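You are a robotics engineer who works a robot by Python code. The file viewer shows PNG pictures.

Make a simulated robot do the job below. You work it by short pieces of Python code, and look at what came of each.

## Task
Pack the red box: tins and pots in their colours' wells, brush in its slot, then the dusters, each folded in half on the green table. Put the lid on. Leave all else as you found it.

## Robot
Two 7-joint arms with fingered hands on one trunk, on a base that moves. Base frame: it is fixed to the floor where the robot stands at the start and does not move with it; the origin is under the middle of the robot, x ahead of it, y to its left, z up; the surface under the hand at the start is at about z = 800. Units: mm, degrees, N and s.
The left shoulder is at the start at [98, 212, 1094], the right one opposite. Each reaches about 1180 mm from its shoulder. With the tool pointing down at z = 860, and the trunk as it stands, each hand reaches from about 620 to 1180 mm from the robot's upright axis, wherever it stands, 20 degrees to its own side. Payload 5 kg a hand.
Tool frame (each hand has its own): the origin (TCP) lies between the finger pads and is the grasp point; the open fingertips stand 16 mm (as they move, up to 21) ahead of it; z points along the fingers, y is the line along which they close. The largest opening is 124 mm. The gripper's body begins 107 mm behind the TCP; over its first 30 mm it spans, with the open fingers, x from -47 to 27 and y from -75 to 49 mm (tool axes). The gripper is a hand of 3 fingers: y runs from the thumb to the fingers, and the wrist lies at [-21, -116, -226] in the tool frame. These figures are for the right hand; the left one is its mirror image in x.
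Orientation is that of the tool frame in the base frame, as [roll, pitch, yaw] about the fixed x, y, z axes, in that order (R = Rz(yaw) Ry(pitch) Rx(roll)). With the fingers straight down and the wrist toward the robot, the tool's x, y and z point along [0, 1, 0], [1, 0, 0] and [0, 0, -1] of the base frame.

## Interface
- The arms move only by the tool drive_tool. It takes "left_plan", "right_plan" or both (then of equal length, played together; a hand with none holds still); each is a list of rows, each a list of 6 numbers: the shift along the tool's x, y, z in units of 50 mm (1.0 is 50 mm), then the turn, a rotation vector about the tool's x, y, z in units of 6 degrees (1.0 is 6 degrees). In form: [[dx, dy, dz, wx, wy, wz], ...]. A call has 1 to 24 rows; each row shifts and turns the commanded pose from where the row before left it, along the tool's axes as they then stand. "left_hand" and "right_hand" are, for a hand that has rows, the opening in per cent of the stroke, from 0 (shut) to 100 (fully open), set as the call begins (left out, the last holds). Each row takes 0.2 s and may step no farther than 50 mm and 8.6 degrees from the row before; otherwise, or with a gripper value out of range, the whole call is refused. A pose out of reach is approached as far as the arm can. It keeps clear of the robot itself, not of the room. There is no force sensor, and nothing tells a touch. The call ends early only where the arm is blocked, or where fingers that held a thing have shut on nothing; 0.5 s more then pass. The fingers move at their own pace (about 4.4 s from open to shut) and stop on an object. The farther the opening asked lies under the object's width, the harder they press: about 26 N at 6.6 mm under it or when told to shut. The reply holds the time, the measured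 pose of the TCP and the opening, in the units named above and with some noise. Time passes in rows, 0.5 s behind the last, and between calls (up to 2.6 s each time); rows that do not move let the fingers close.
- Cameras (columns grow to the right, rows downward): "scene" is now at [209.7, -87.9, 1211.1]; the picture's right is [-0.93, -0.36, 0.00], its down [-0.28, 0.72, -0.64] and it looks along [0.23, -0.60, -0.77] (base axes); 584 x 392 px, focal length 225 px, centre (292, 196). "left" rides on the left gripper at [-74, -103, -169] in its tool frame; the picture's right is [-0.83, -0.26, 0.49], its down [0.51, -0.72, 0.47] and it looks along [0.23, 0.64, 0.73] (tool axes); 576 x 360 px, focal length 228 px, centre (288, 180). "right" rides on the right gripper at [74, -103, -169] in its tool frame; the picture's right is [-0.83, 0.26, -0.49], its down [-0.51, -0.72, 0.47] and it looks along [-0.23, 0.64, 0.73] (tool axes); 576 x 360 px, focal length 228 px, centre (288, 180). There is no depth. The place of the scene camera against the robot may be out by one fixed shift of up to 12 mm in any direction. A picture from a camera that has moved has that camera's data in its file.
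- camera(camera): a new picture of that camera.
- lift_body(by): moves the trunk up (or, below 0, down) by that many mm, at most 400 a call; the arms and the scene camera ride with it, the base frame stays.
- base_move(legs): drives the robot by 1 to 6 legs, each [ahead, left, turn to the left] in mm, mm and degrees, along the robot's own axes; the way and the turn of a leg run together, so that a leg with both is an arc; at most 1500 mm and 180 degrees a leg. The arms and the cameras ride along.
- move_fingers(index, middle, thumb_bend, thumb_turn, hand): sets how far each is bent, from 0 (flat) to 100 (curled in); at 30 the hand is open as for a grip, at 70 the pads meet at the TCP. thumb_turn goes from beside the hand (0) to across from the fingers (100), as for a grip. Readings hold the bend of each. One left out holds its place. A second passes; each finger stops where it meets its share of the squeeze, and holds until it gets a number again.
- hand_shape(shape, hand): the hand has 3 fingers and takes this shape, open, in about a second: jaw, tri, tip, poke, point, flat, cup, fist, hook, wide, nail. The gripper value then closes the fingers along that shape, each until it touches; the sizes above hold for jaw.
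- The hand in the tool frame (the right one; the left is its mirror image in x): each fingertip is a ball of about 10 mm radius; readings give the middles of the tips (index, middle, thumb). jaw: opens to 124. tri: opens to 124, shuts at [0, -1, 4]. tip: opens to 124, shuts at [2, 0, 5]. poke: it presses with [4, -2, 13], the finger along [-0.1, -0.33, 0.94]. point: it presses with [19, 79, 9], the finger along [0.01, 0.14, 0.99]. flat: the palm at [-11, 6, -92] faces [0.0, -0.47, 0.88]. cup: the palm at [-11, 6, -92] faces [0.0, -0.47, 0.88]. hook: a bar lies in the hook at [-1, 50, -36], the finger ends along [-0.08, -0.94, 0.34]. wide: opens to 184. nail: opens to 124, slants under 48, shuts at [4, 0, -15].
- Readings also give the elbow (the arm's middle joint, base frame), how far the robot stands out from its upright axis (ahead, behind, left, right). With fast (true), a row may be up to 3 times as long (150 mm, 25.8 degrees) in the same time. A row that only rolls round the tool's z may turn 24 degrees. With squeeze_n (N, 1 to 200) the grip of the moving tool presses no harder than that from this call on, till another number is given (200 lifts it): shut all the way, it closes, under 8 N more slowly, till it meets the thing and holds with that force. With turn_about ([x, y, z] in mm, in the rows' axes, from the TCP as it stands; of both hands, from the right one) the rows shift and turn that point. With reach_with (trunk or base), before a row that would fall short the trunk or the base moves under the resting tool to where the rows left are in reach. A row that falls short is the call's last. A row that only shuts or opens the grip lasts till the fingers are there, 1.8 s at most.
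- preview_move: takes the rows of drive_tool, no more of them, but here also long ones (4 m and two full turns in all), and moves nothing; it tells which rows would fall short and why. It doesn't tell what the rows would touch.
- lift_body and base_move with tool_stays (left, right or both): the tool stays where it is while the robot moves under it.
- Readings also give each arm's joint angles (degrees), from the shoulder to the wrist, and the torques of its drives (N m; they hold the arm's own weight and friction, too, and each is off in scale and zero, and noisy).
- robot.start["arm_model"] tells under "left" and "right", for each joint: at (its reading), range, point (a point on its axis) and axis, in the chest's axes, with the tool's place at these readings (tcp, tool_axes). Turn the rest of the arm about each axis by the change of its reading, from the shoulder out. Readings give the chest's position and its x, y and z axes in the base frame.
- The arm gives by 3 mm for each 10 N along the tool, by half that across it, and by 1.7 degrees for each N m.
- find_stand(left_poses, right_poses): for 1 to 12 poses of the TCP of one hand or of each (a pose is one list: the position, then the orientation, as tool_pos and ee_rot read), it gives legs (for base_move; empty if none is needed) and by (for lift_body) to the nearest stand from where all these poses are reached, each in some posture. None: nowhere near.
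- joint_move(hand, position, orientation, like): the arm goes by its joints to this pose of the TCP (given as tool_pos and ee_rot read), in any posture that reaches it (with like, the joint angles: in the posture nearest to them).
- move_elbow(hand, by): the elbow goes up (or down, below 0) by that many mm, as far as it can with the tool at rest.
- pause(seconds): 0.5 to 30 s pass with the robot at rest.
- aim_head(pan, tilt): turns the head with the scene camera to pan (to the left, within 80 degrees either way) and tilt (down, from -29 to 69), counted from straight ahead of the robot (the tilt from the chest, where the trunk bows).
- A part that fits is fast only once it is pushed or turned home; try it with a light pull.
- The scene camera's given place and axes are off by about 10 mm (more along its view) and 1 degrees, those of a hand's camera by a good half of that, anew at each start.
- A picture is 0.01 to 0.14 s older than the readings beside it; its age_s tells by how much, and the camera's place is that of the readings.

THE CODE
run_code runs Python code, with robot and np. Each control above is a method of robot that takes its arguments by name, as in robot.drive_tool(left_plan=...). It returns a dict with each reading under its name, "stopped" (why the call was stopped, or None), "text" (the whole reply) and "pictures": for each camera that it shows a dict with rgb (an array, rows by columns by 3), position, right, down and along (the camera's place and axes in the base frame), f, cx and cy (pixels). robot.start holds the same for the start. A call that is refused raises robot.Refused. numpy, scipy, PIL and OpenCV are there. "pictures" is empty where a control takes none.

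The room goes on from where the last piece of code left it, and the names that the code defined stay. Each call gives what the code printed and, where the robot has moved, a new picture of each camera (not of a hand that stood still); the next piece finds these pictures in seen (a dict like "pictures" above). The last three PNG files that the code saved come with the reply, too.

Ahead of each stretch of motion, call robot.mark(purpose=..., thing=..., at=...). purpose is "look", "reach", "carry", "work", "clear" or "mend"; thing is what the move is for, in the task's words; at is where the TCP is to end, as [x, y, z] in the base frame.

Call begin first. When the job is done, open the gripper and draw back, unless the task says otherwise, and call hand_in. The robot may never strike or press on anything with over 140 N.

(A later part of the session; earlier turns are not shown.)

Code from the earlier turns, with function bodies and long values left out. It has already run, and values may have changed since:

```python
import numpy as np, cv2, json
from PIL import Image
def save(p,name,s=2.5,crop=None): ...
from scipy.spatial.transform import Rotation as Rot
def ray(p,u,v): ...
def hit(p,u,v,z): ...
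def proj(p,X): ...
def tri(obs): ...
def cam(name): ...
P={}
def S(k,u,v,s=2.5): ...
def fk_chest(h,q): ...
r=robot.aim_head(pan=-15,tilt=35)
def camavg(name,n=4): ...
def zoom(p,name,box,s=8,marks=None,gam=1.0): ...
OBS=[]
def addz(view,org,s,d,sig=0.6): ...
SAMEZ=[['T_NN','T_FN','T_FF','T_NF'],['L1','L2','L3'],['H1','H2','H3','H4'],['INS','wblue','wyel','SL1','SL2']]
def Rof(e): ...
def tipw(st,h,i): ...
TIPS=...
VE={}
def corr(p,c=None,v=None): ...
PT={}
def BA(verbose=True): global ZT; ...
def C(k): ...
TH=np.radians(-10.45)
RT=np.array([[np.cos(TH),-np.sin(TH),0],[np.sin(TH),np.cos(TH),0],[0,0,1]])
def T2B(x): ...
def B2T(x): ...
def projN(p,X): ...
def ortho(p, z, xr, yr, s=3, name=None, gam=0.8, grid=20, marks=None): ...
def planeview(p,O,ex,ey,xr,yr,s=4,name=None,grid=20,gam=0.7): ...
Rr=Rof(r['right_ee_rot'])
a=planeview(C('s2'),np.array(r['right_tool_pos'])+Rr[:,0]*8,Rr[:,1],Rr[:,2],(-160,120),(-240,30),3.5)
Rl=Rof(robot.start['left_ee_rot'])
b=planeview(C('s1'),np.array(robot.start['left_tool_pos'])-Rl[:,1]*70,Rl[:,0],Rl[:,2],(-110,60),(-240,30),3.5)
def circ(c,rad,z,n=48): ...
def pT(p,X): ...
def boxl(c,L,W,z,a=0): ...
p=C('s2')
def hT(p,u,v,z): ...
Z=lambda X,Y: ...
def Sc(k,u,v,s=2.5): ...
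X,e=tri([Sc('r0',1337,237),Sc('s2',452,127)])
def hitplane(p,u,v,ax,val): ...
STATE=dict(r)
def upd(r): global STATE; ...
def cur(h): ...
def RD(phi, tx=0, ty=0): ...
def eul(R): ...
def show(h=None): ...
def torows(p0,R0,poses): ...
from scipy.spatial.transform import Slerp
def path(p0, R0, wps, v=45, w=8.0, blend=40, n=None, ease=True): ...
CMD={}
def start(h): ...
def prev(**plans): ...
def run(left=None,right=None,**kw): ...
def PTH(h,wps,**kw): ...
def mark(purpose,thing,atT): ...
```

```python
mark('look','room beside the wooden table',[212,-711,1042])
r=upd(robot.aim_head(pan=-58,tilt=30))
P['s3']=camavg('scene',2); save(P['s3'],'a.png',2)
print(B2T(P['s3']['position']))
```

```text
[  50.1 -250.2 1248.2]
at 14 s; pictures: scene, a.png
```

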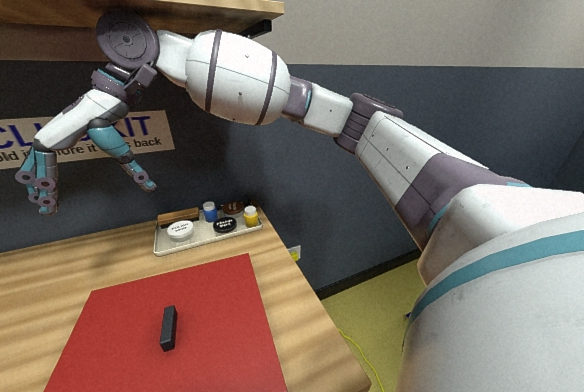

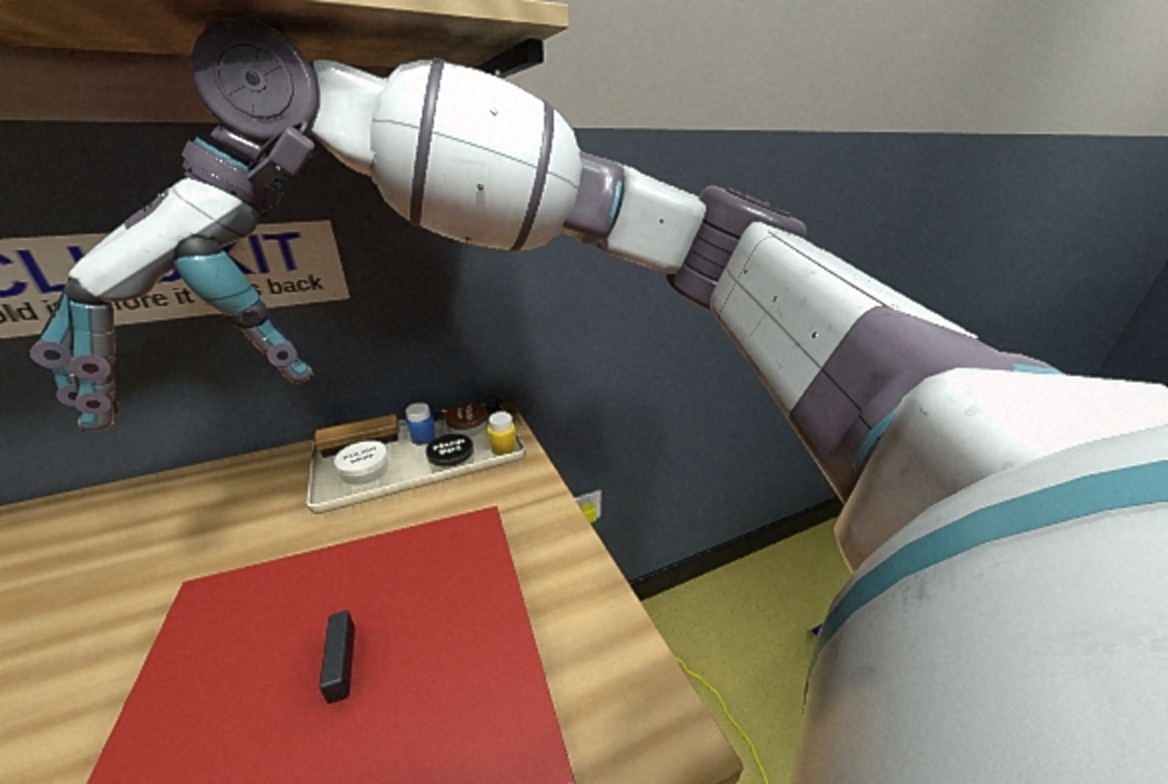

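```python
pr=PTH('right',[((0,-700,990),RD(-8)),((-270,-750,925),RD(-25))],blend=150)
pl=PTH('left',[((770,-250,1010),RD(-45)),((760,-540,965),RD(-100))],blend=200)
print(len(pr),len(pl))
n=max(len(pr),len(pl))
pr=PTH('right',[((0,-700,990),RD(-8)),((-270,-750,925),RD(-25))],blend=150,n=n)
pl=PTH('left',[((770,-250,1010),RD(-45)),((760,-540,965),RD(-100))],blend=200,n=n)
x=prev(left=pl,right=pr); print({k:v for k,v in x.items() if k!='text'})
def prevW(h,wps):
    ps=[(T2B(a),b) for a,b in wps]
    r=robot.preview_move(**{h+'_plan':torows(*start(h),ps)}); print(r['text'])
prevW('left',[((770,-250,1010),RD(-45)),((760,-540,965),RD(-100)),((400,-720,965),RD(-125)),((41,-912,920),RD(-140)),((41,-912,855),RD(-140)),((41,-912,940),RD(-140)),((400,-750,940),RD(-140)),((835,-653,940),RD(-140)),((835,-653,860),RD(-140)),((821,-574,830),RD(-138))])
```

```text
13 15
every row is in reach
left fingertips at the last pose, as now bent (base frame): [[616.0, -732.0, 961.0], [639.0, -742.0, 960.0], [674.0, -601.0, 963.0]]
right fingertips at the last pose, as now bent (base frame): [[-339.0, -722.0, 921.0], [-352.0, -743.0, 920.0], [-460.0, -647.0, 924.0]]
{'stopped': None, 'every row is in reach': '', 'left fingertips at the last pose, as now bent (base frame)': [[616.0, -732.0, 961.0], [639.0, -742.0, 960.0], [674.0, -601.0, 963.0]], 'right fingertips at the last pose, as now bent (base frame)': [[-339.0, -722.0, 921.0], [-352.0, -743.0, 920.0], [-460.0, -647.0, 924.0]], 'pictures': {}}
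left hand would fall short: row 4, 5, 6, 7, 8, 9 (row 4: the arm would meet the other arm; short by 182.0 mm and 7.0 degrees; another posture of the arm reaches the last pose; with reach_with the robot looks for a place from which the rows are in reach)
left fingertips at the last pose, as now bent (base frame): [[638.0, -743.0, 826.0], [650.0, -765.0, 825.0], [765.0, -676.0, 828.0]]
at 14 s; pictures: scene
```

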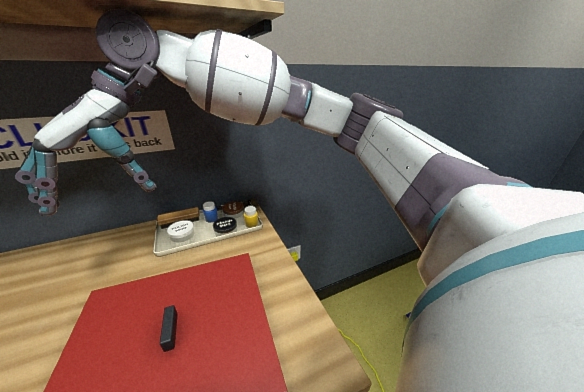

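```python
mark('reach','blue pot',[760,-540,965])
upd(robot.aim_head(pan=-5,tilt=35))
upd(robot.hand_shape(shape='tip',hand='left'))
r=run(left=pl,right=pr,left_hand=50,right_hand=72)
show(); print(r['left_fingertips'],r['left_bend'],r['right_fingertips'],r['right_bend'])
def snap(tag,cams='slr',n=3):
    for c in cams:
        P[c+tag]=camavg({'s':'scene','l':'left','r':'right'}[c],n); P[c+tag]['st']=dict(STATE)
snap('4')
save(P['s4'],'a.png');save(P['l4'],'b.png');save(P['r4'],'c.png')
```

```text
left T [ 759.6 -540.   965.3] phi -100.2 z [-0.003, 0.001, -1.0] w 62.6 q [122.4, 55.1, -72.5, 81.7, 97.4, -68.9, -18.7] elbowT [ 708.5   -9.7 1085. ]
right T [-269.9 -749.6  925.8] phi -24.8 z [-0.002, 0.001, -1.0] w 87.6 q [-44.6, 68.3, 91.2, 110.1, 110.7, -69.8, -35.2] elbowT [-582.  -333.1 1070. ]
t 20.4 stopped None chest [32.2, -75.0, 1104.8]
[[0.4, 41.1, 5.6], [12.7, -3.8, -56.4], [0.3, -41.7, 2.7]] [49.0, 93.0, 50.0, 100.0] [[7.9, 54.6, 4.5], [-15.1, 54.0, 4.6], [-0.1, -54.7, 2.9]] [41.0, 41.0, 43.0, 99.0]
at 20 s; pictures: scene, right, left, a.png, b.png, c.png
```

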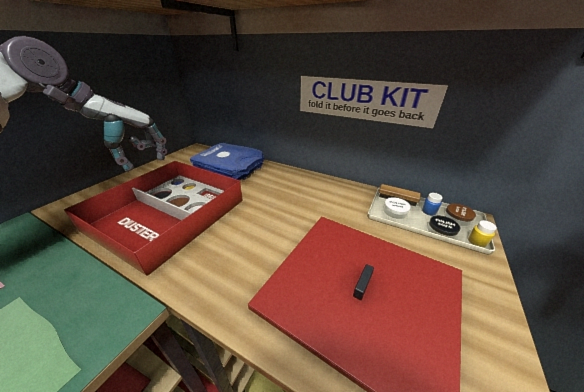

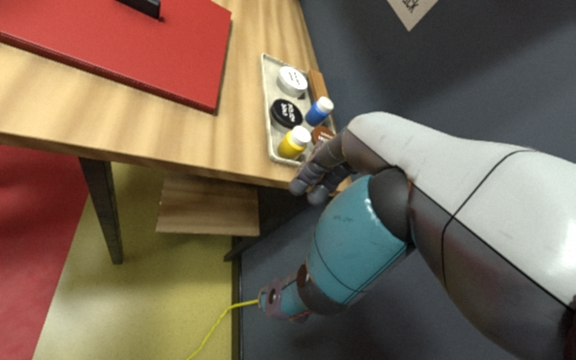

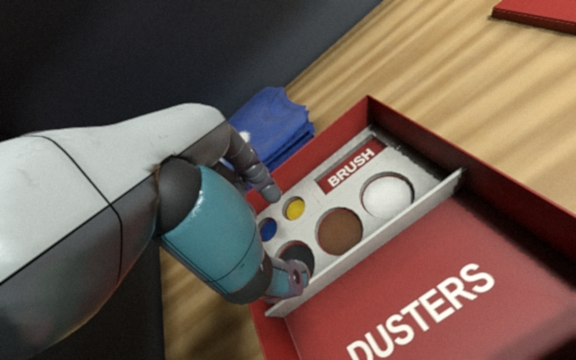

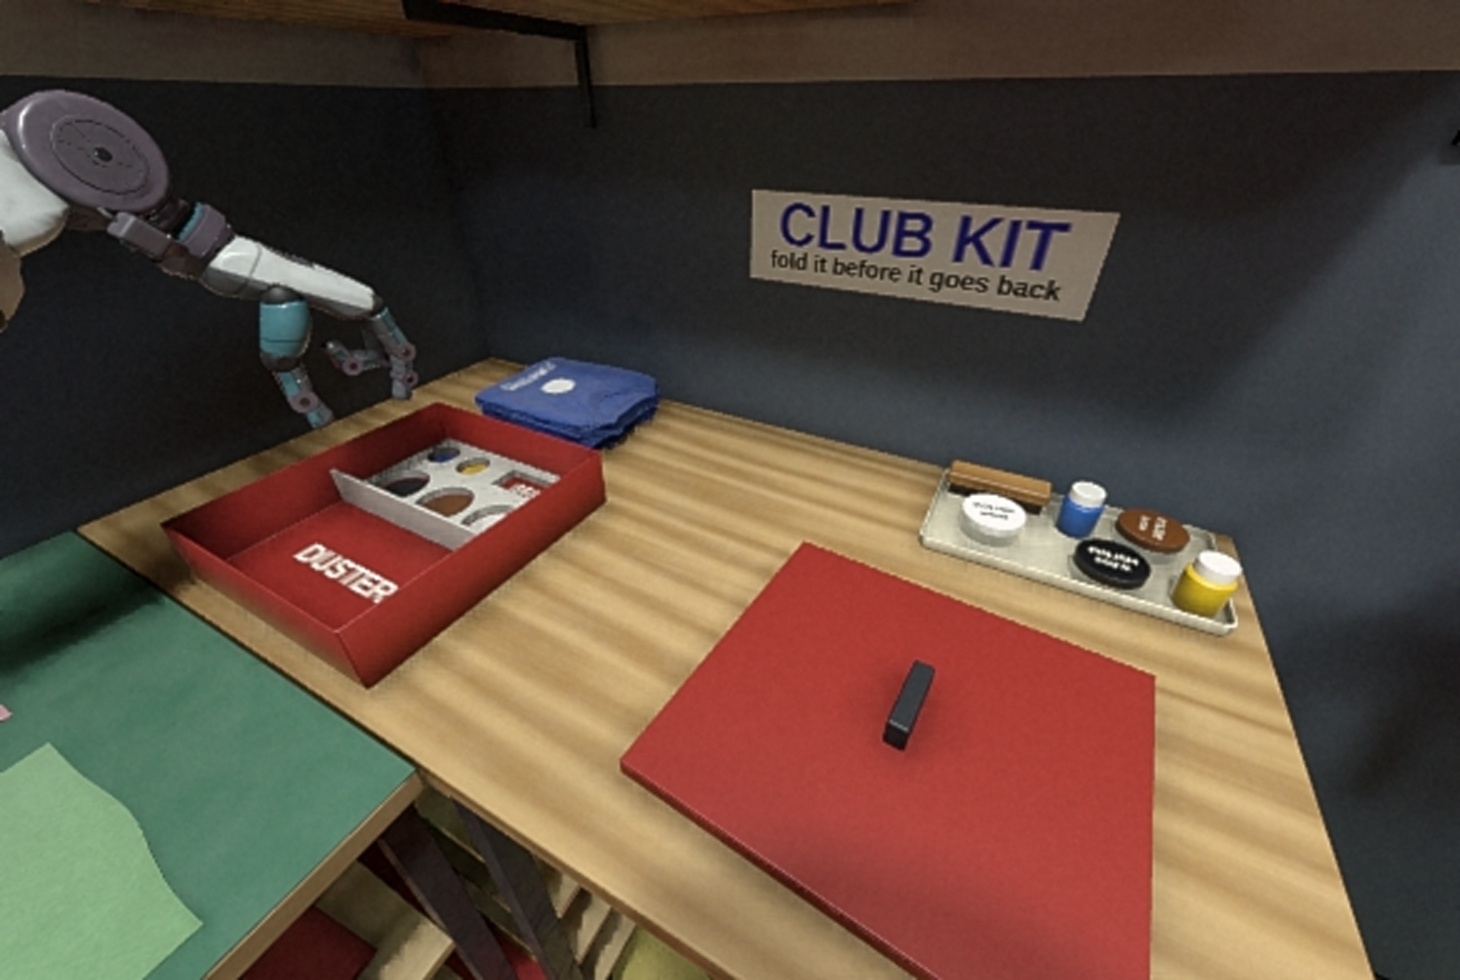

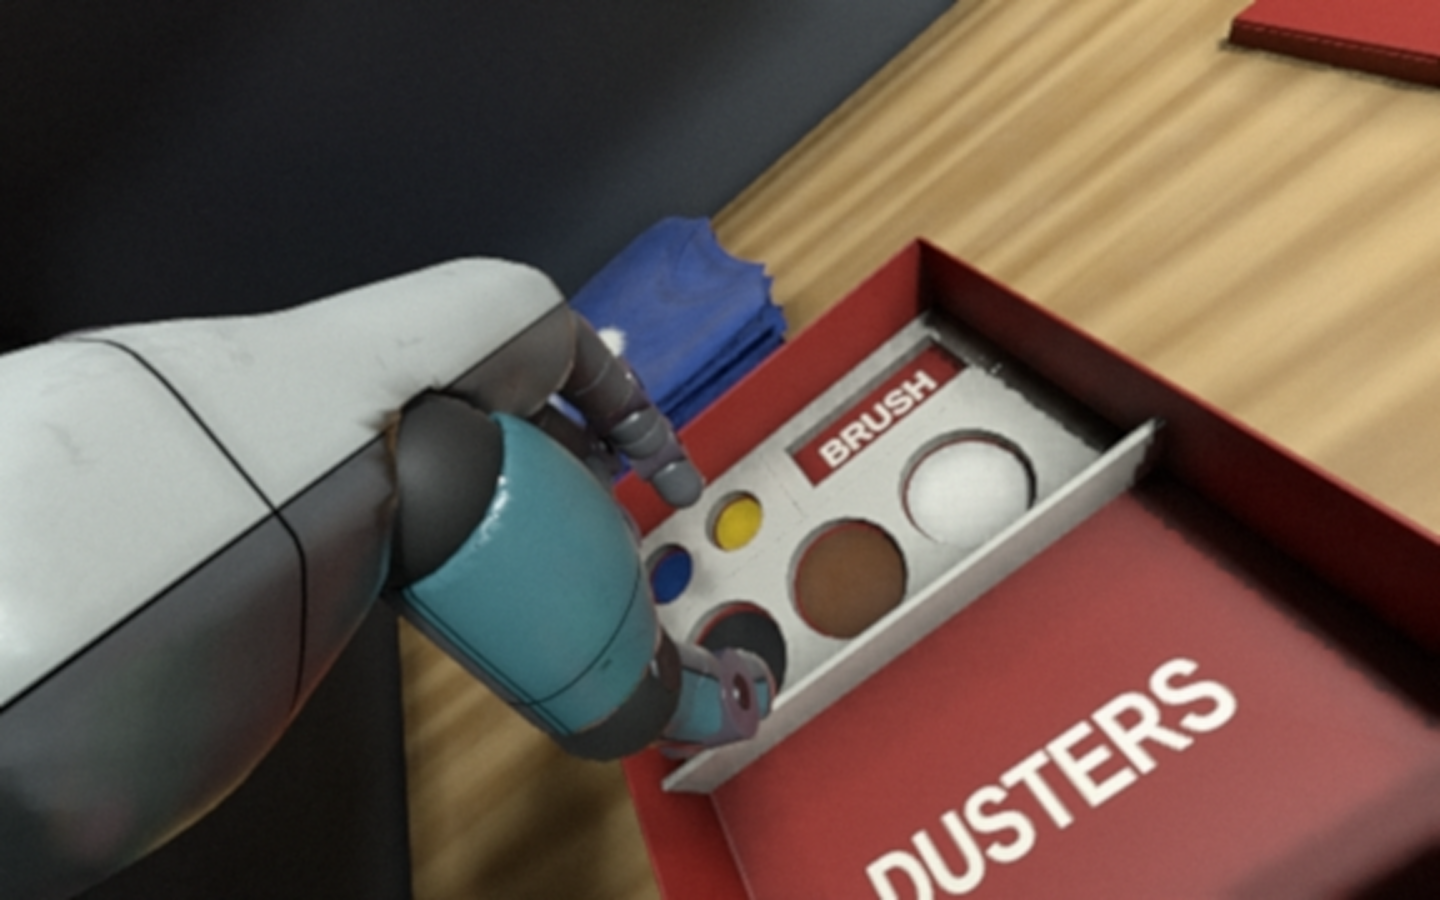

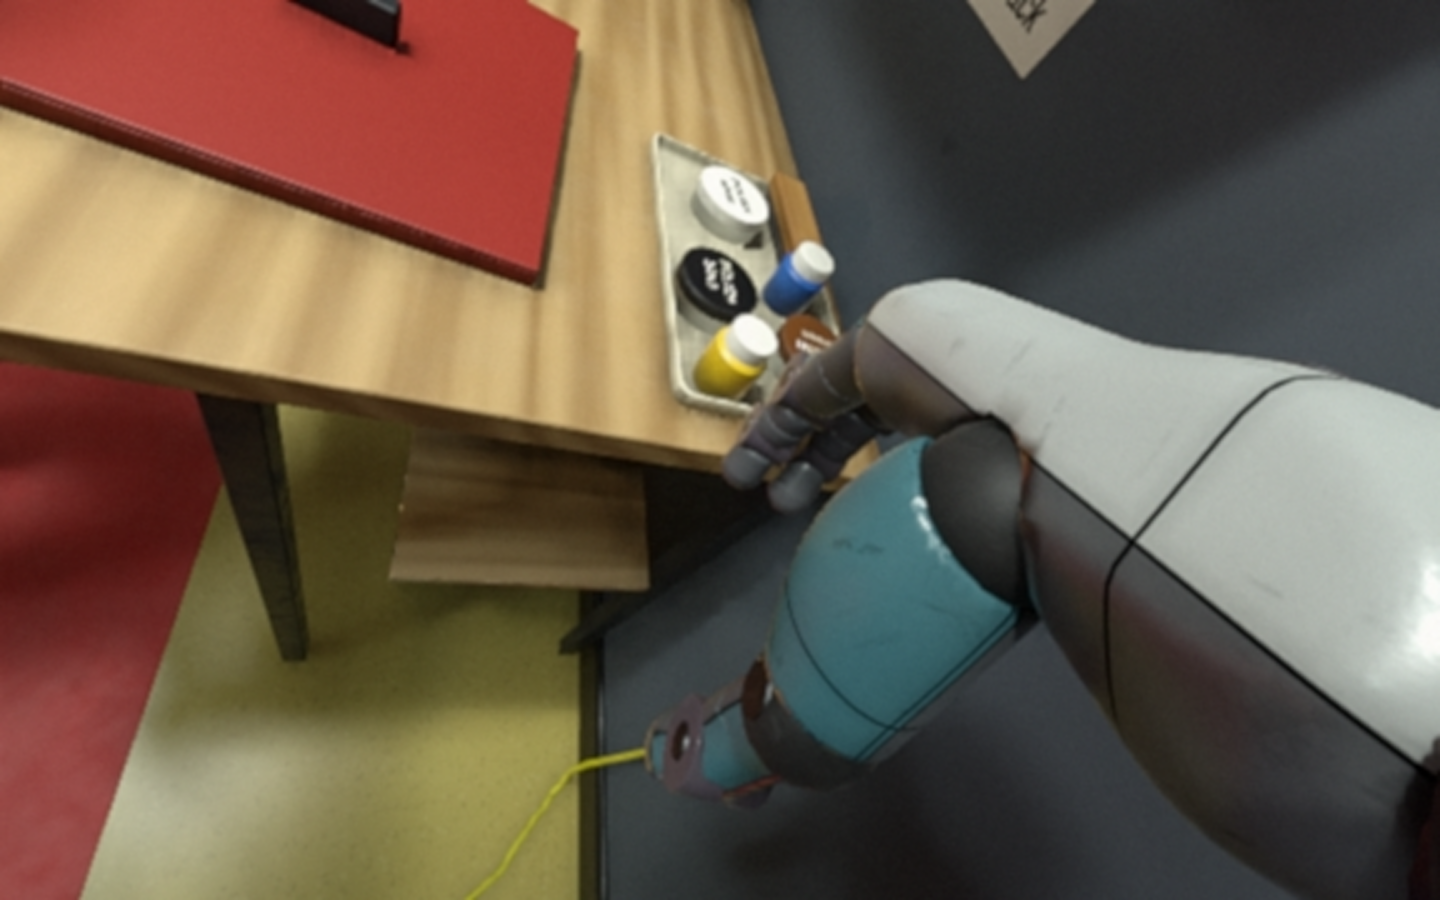

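```python
zoom(P['l4'],'a.png',(240,85,480,325),5,gam=0.8)
zoom(P['r4'],'b.png',(200,0,350,210),6,gam=0.8)
zoom(P['s4'],'c.png',(360,175,505,260),10,gam=0.8)
```

```text
at 20 s; pictures: a.png, b.png, c.png
```

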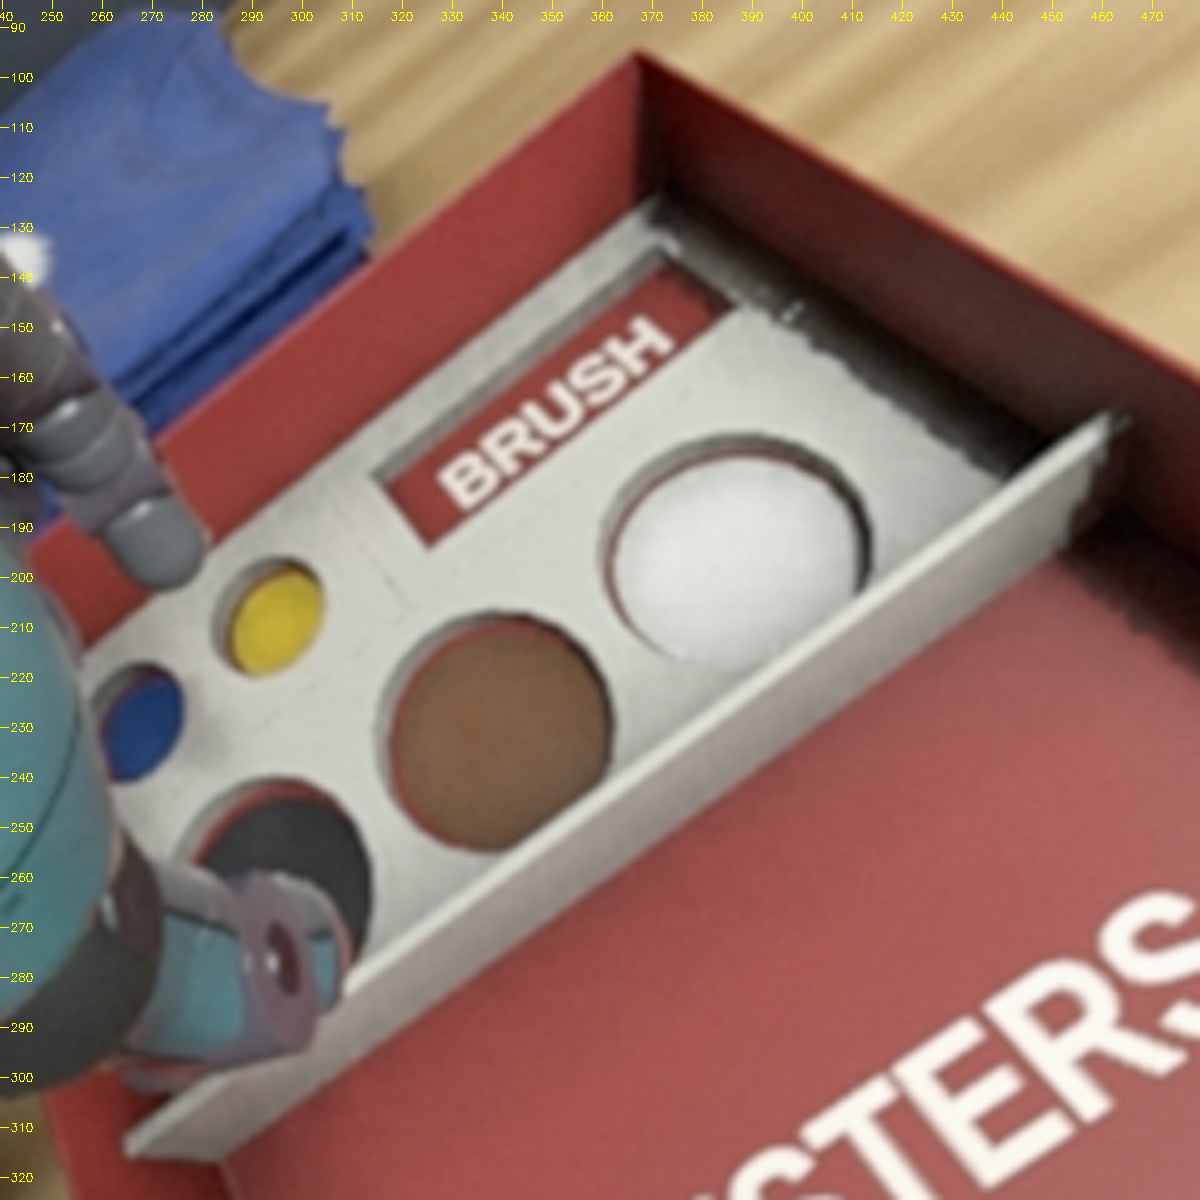

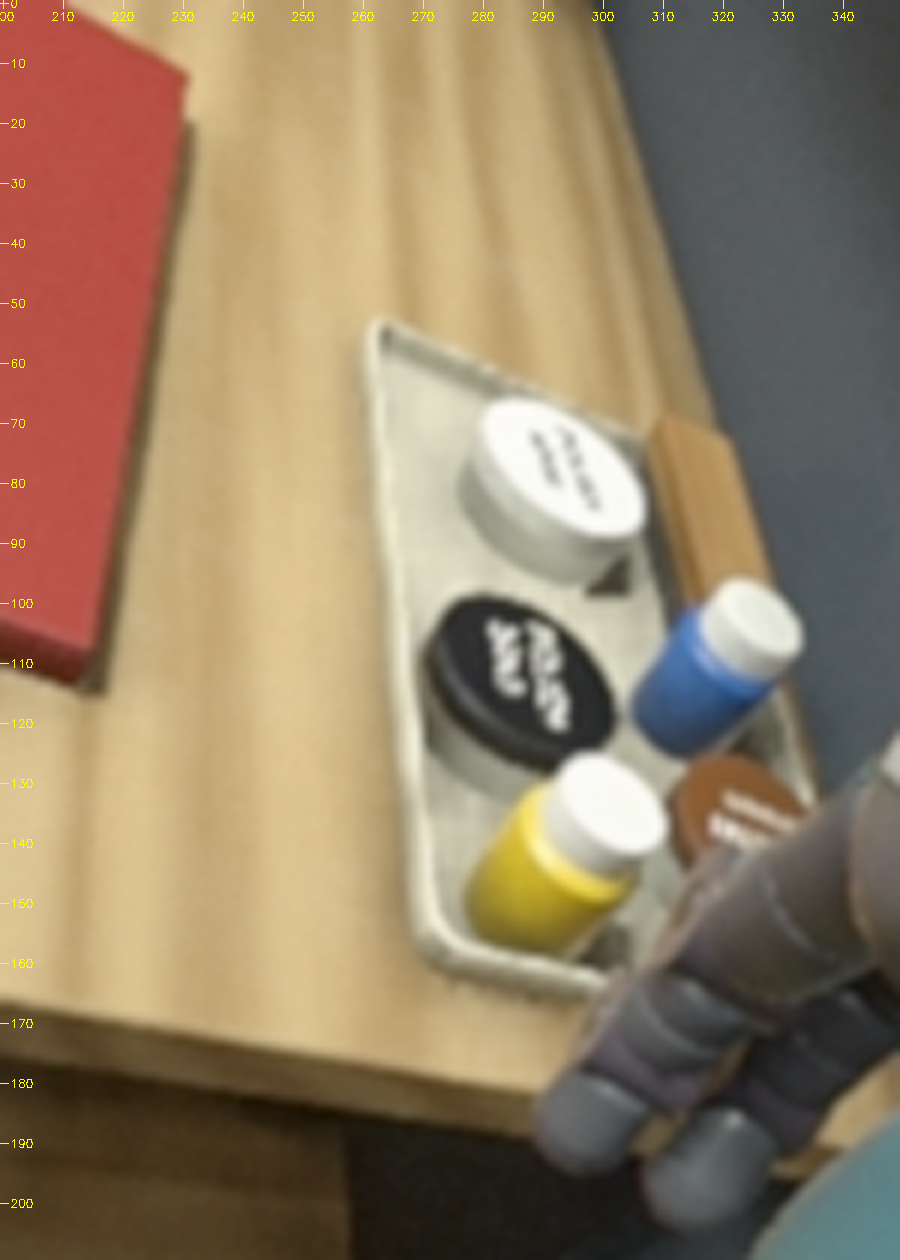

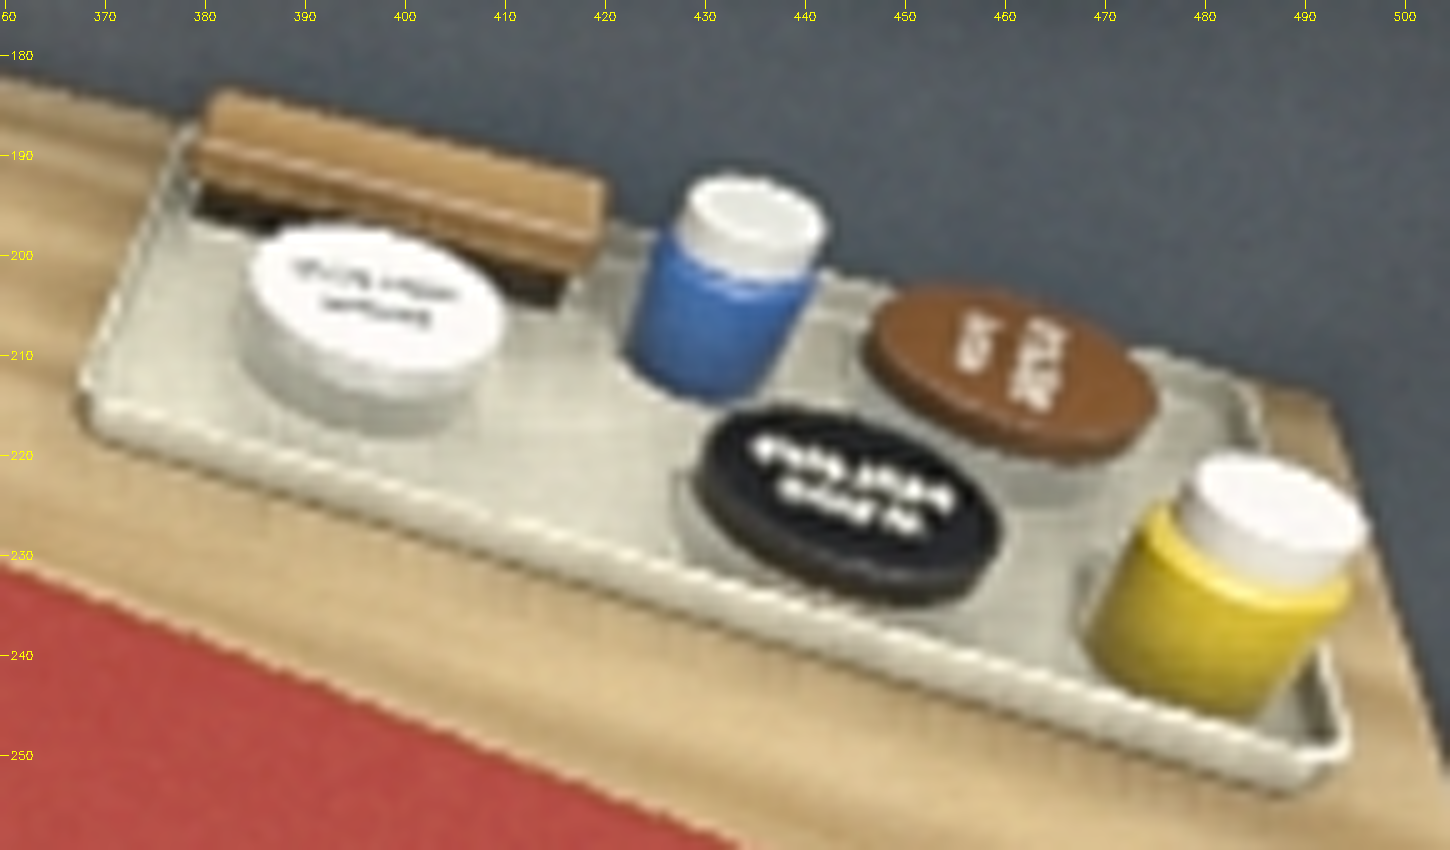

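```python
OBS[:]=[o for o in OBS if o[1]!='FLC']
addz('l4',(240,85),5,dict(T_NF=(638,48),SL1=(368,474),SL2=(430,549),SL3=(663,243),wyel=(268,616),wblue=(134,722),DIV=(125,1142)))
addz('l4',(0,0),2.5,dict(L2=(1232,19)),1.0)
addz('r4',(200,0),6,dict(L2=(190,75),L3=(92,652),cblue=(755,621),cyel=(616,801),twhite=(562,467),tblack=(528,672),BR1=(668,415),BR2=(730,436)))
addz('r4',(0,0),2.5,dict(SG=(1023,78)),0.8)
addz('s4',(360,175),10,dict(cblue=(755,211),cyel=(1278,502),twhite=(377,299),tblack=(853,492),tbrown=(1015,358),BR2=(218,89),BR3=(608,181),BR1=(203,139),BR4=(595,240)))
addz('s2',(320,165),10,dict(cblue=(673,198),cyel=(1120,410),twhite=(350,305),tblack=(772,437),tbrown=(902,311),BR2=(192,123),BR3=(549,172),BR1=(183,170),BR4=(545,218)))
addz('s4',(0,0),2.5,dict(SG=(1084,320),L1=(621,762),L2=(804,542),L3=(1155,677),T_NN=(335,631),B_NN=(368,687),T_FN=(161,524),T_FF=(437,403),T_NF=(602,450),B_NF=(607,500),GT=(416,771),WT=(79,529),gNR=(203,923),gFR=(48,744),DIV=(331,470)),0.8)
addz('s2',(0,0),2.5,dict(SG=(948,303)),0.8)
SAMEZ[3].append('SL3'); SAMEZ+= [['cblue','cyel'],['twhite','tblack','tbrown'],['BR1','BR2','BR3','BR4']]
PT['tbrown']=T2B([-34,-918,831]);PT['BR3']=T2B([75,-950,840]);PT['BR4']=T2B([75,-920,840])
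st=STATE
TIPS+=[('l4',tipw(st,'left',0),163/5-.5+240,551/5-.5+85,0.7),('r4',tipw(st,'right',0),585/6-.5+200,1123/6-.5,0.7),('r4',tipw(st,'right',1),697/6-.5+200,1177/6-.5,0.7)]
BA()
for k in ['cblue','cyel','twhite','tblack','tbrown','BR1','BR2','BR3','BR4','SL1','SL2','SL3','wblue','wyel','T_NN','T_FN','T_FF','T_NF','DIV','SG']: print(k,B2T(PT[k]))
zi=PT['wblue'][2]
ortho(C('l4'),zi,(560,890),(-710,-500),4,'a.png',grid=10);
```

```text
cost 37.54454631006012 zt 801.4482665695891
{'scene': [3.16, 9.58, 4.25, 0.52, 0.05, -0.15], 'right': [0.07, -2.16, 4.91, 0.4, 0.1, 0.05], 'left': [1.39, -0.03, 7.67, -0.22, 0.3, 0.2]}
l0 [-0.07, -0.43, -0.47, -0.08, -0.01, -0.01]
l1 [0.09, -0.44, 0.09, 0.01, 0.0, -0.08]
l4 [1.47, 0.86, -0.1, 0.11, -0.13, 0.11]
r0 [0.51, -0.5, 0.54, -0.09, 0.04, -0.11]
r1 [-0.27, 0.72, -0.26, 0.07, -0.07, 0.05]
r4 [-0.34, 0.62, 0.56, -0.05, -0.07, 0.07]
s0 [0.29, -0.29, 0.26, -0.03, -0.05, 0.01]
s1 [-0.31, 0.2, -0.17, 0.0, 0.01, -0.07]
s2 [-0.12, -0.12, -0.22, 0.02, 0.02, 0.0]
s4 [-0.3, 0.05, -0.03, -0.0, 0.03, 0.04]
big ('s4', 'WT') [-1.3  0.2]
known/tips [ 0.6  0.3 -0.  -0.6 -0.3  0.6 -0.6 -0.2 -0.3  0.7  1.2 -1.3  0.4 -0.5
 -0.1  0.2 -0.7 -0.9 -0.   0.3  1.3 -1.6 -0.4  1.6]
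cblue [  39.3 -911.1  861.9]
cyel [ -73.6 -832.6  862. ]
twhite [ 128.3 -861.5  832.4]
tblack [   6.4 -831.3  832.5]
tbrown [ -34.8 -917.2  832.4]
BR1 [ 189.8 -918.8  837.9]
BR2 [ 192.5 -951.5  838. ]
BR3 [  73.6 -955.2  837.9]
BR4 [  74.4 -920.5  837.9]
SL1 [ 717.3 -673.2  815.9]
SL2 [ 716.1 -635.1  815.8]
SL3 [ 592.9 -672.9  815.9]
wblue [ 833.5 -653.7  815.9]
wyel [ 773.6 -653.9  815.9]
T_NN [ 572.9 -364.5  875.1]
T_FN [ 869.5 -364.3  875. ]
T_FF [ 867.2 -690.1  875. ]
T_NF [ 571.9 -692.   875.1]
DIV [ 867.6 -527.6  851.8]
SG [  99.6 -995.6 1027.2]
at 20 s; pictures: a.png
```

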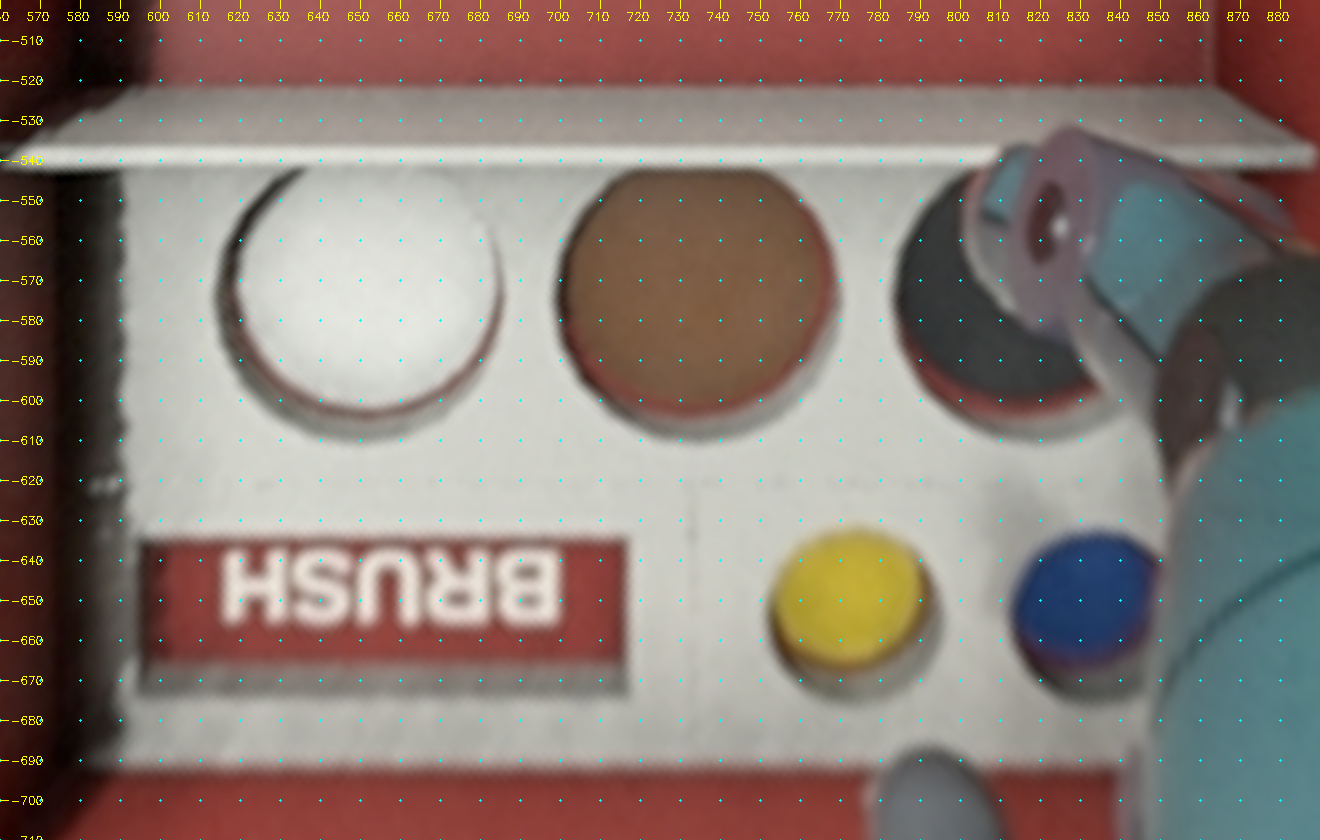

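```python
Rp=RD(-138,tx=-2.5)
pl=PTH('left',[((400,-760,955),RD(-122)),((70,-895,925),Rp),((39.3,-911,892),Rp)],blend=70)
print(len(pl)); x=prev(left=pl)
if 'every row is in reach' in x['text']:
    mark('reach','blue pot',[39.3,-911,892])
    r=run(left=pl,left_hand=46); show('left'); print(r['left_fingertips'])
    snap('5')
    zoom(P['l5'],'a.png',(230,150,400,320),6,gam=0.7)
    zoom(P['r5'],'b.png',(250,20,400,170),6,gam=0.7)
    zoom(P['s5'],'c.png',(380,120,505,260),7,gam=0.7)
```

```text
20
every row is in reach
left fingertips at the last pose, as now bent (base frame): [[-162.0, -924.0, 890.0], [-115.0, -910.0, 950.0], [-91.0, -881.0, 888.0]]
left T [  38.6 -910.6  893.7] phi -138.1 z [-0.035, -0.029, -0.999] w 57.7 q [124.8, -18.6, -84.1, 42.8, 100.3, -56.8, -24.7] elbowT [ 319.2 -435.5 1090.1]
t 24.9 stopped None chest [32.2, -74.5, 1105.6]
[[-0.5, 38.3, 4.4], [13.0, -4.1, -56.2], [-0.3, -38.7, 3.4]]
at 25 s; pictures: scene, left, a.png, b.png, c.png
```

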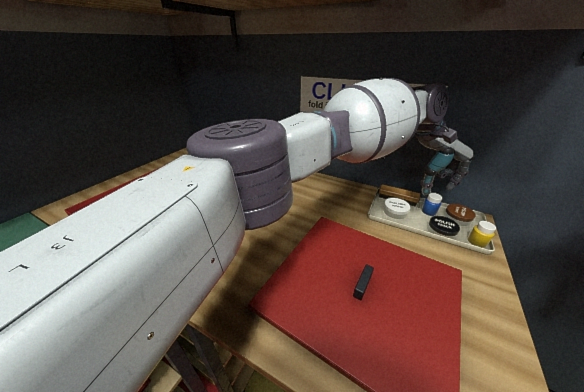

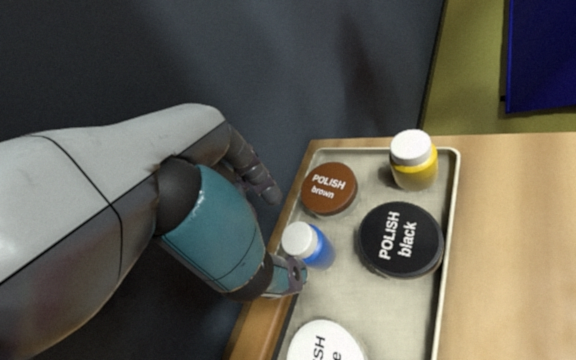

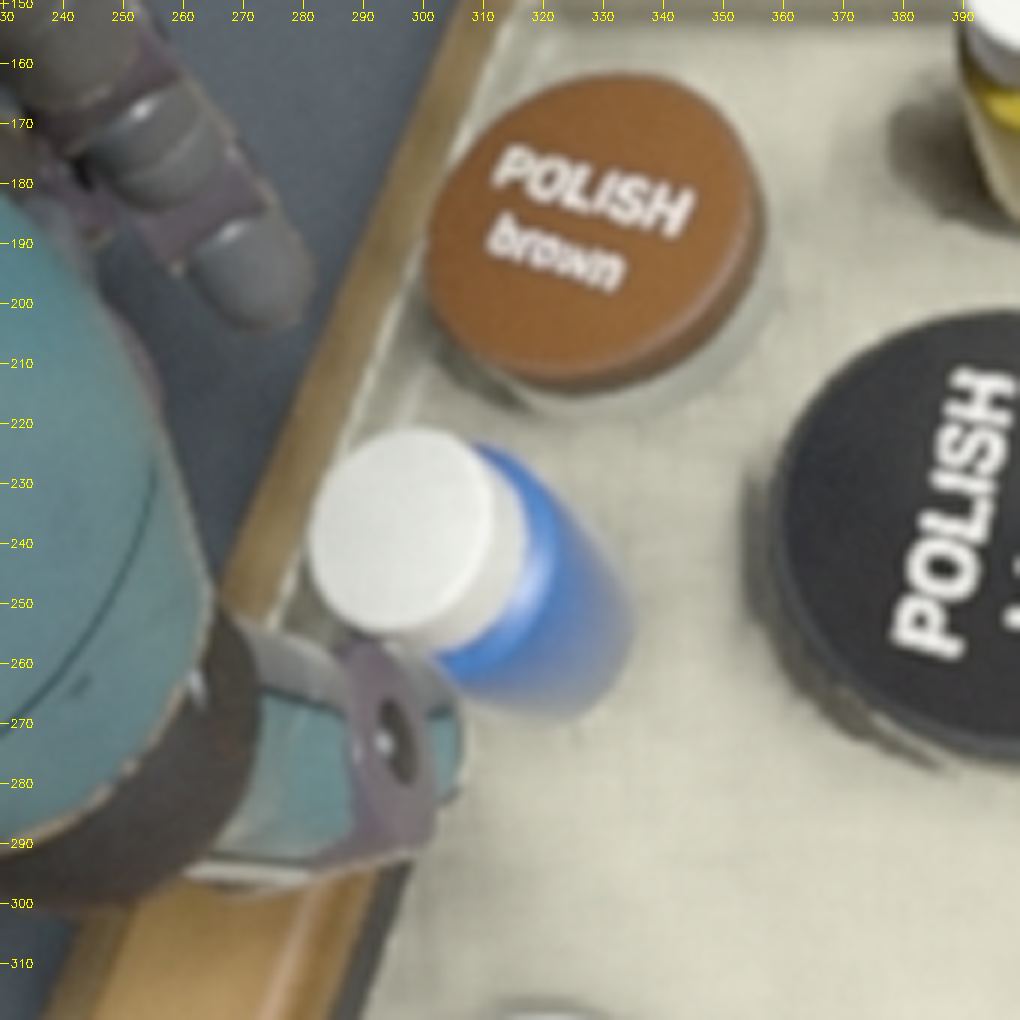

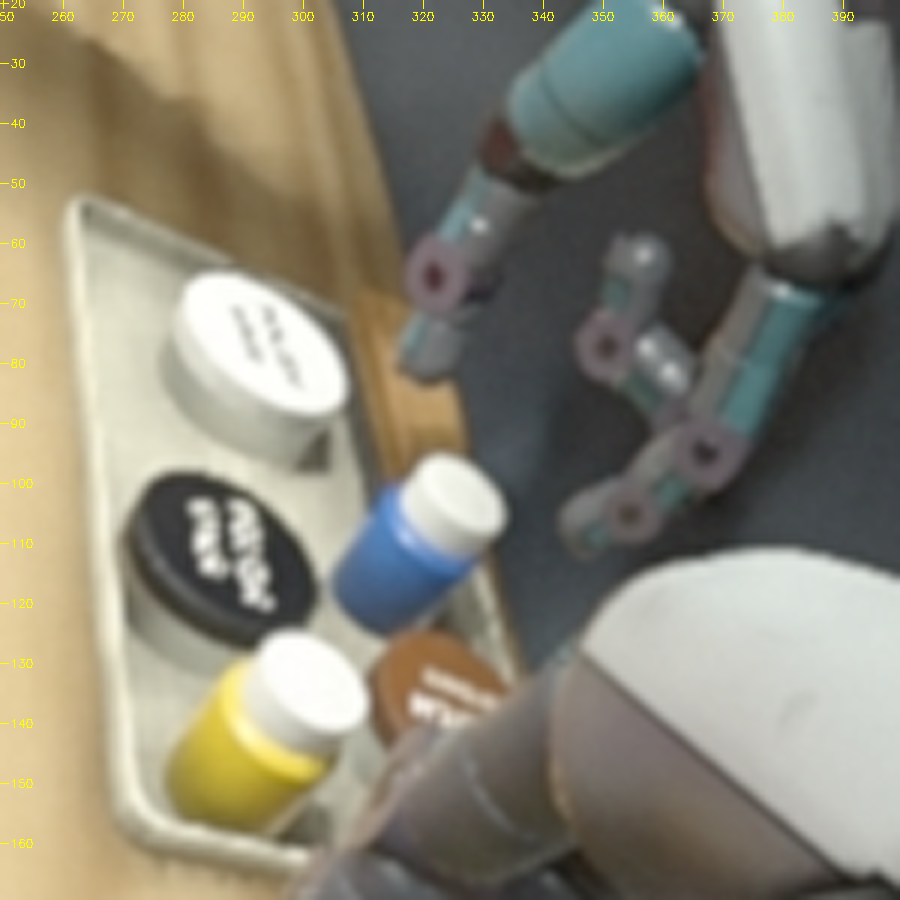

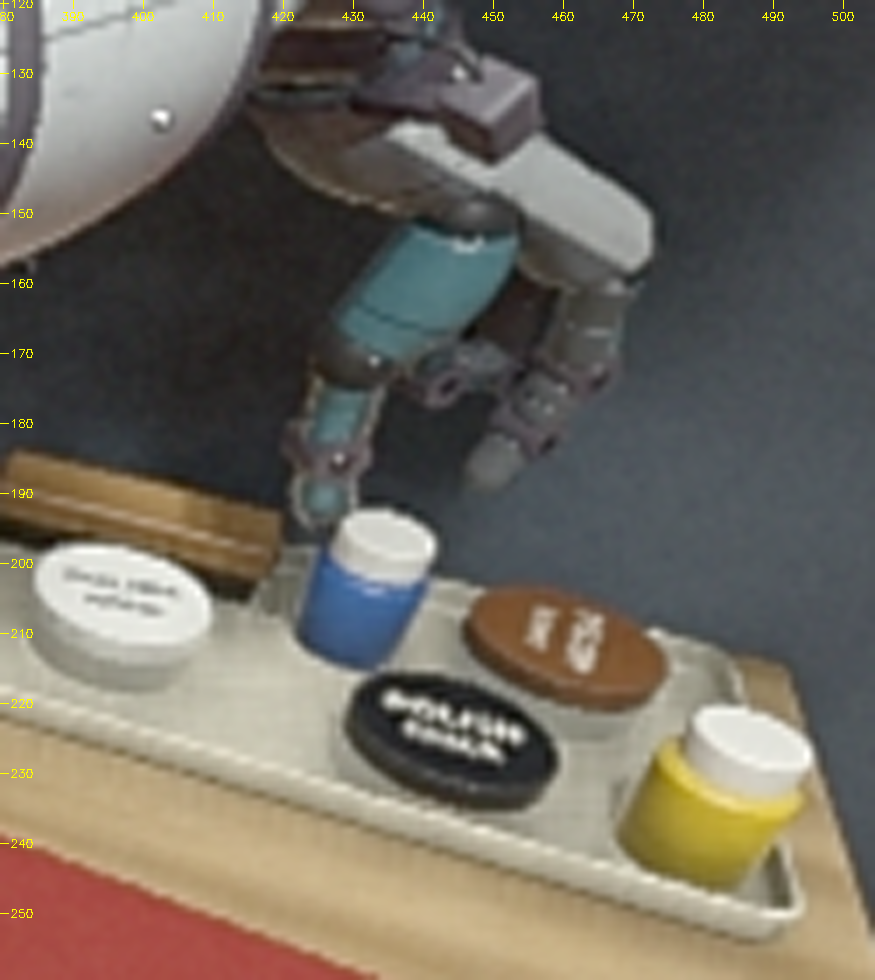

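```python
def Zp(org,s,X,Y): return (X/s-.5+org[0],Y/s-.5+org[1])
VE['s5']=VE['s4'];VE['r5']=VE['r4']
for i,a,b in [(0,(493,462),(588,520)),(2,(327,497),(432,350))]:
    X,e=tri([(C('s5'),*Zp((380,120),7,*a)),(C('r5'),*Zp((250,20),6,*b))]); print(B2T(X),e,'told',B2T(tipw(STATE,'left',i)))
for z in (858,862,866): print(z,hT(C('l5'),*Zp((230,150),6,402,529),z))
print('brown',hT(C('l5'),*Zp((230,150),6,590,221),832.4))
ortho(C('l5'),862,(-110,110),(-960,-780),4,'a.png',grid=10);ortho(C('l5'),832.4,(-110,190),(-960,-780),4,'b.png',grid=10);
```

```text
[  11.3 -939.8  889.9] [0.5, 0.7] told [   9.6 -935.9  891. ]
[  69.  -886.3  887.7] [0.3, 0.4] told [  67.1 -884.7  888.5]
858 [  36.3 -914.3  858. ]
862 [  37.  -911.6  862. ]
866 [  37.6 -909.   866. ]
brown [ -36.5 -915.4  832.4]
at 25 s; pictures: a.png, b.png
```

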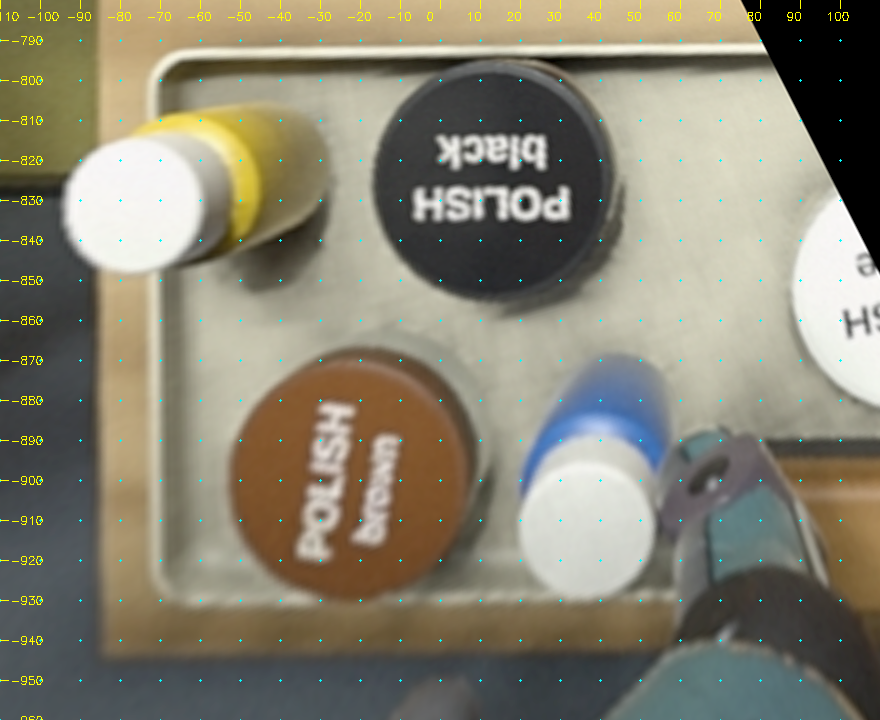

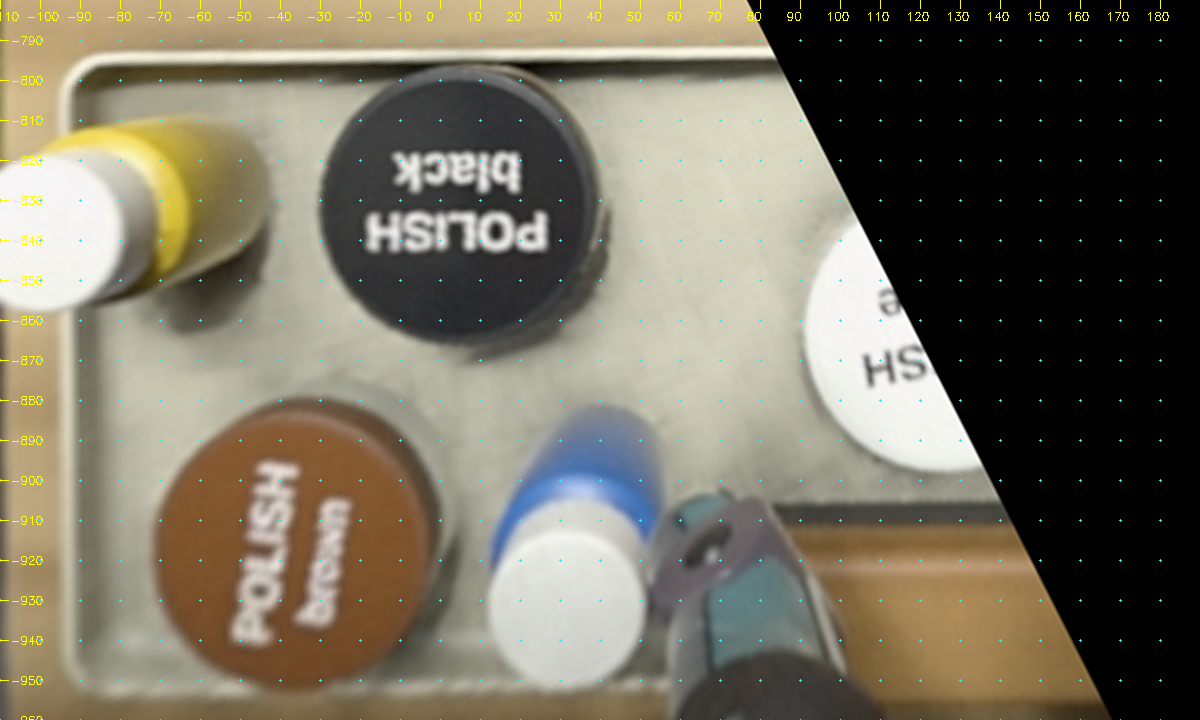

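```python
Rp=RD(-138,tx=-1)
def grip(h,val,**kw):
    r=upd(robot.drive_tool(**{h+'_plan':[[0]*6],h+'_hand':val},**kw)); 
    print('grip',r[h+'_grip_width'],r[h+'_fingertips'],r['stopped']); return r
mark('reach','blue pot',[37.3,-910.8,860])
run(left=PTH('left',[((37.3,-910.8,860),Rp)],v=15)); show('left')
grip('left',0,squeeze_n=12)
snap('6','lr',2)
zoom(P['l6'],'a.png',(230,150,400,320),5,gam=0.7)
zoom(P['r6'],'b.png',(270,50,380,150),7,gam=0.7)
```

```text
left T [  37.1 -910.6  861. ] phi -138.0 z [-0.014, -0.013, -1.0] w 57.7 q [122.7, -19.7, -84.8, 41.1, 98.8, -56.7, -25.4] elbowT [ 309.4 -437.  1073.9]
t 26.1 stopped None chest [31.9, -74.5, 1105.6]
grip 30.7 [[-1.9, 23.6, 5.7], [12.3, -5.7, -62.1], [-0.5, -25.2, 2.5]] None
at 28 s; pictures: scene, left, a.png, b.png
```

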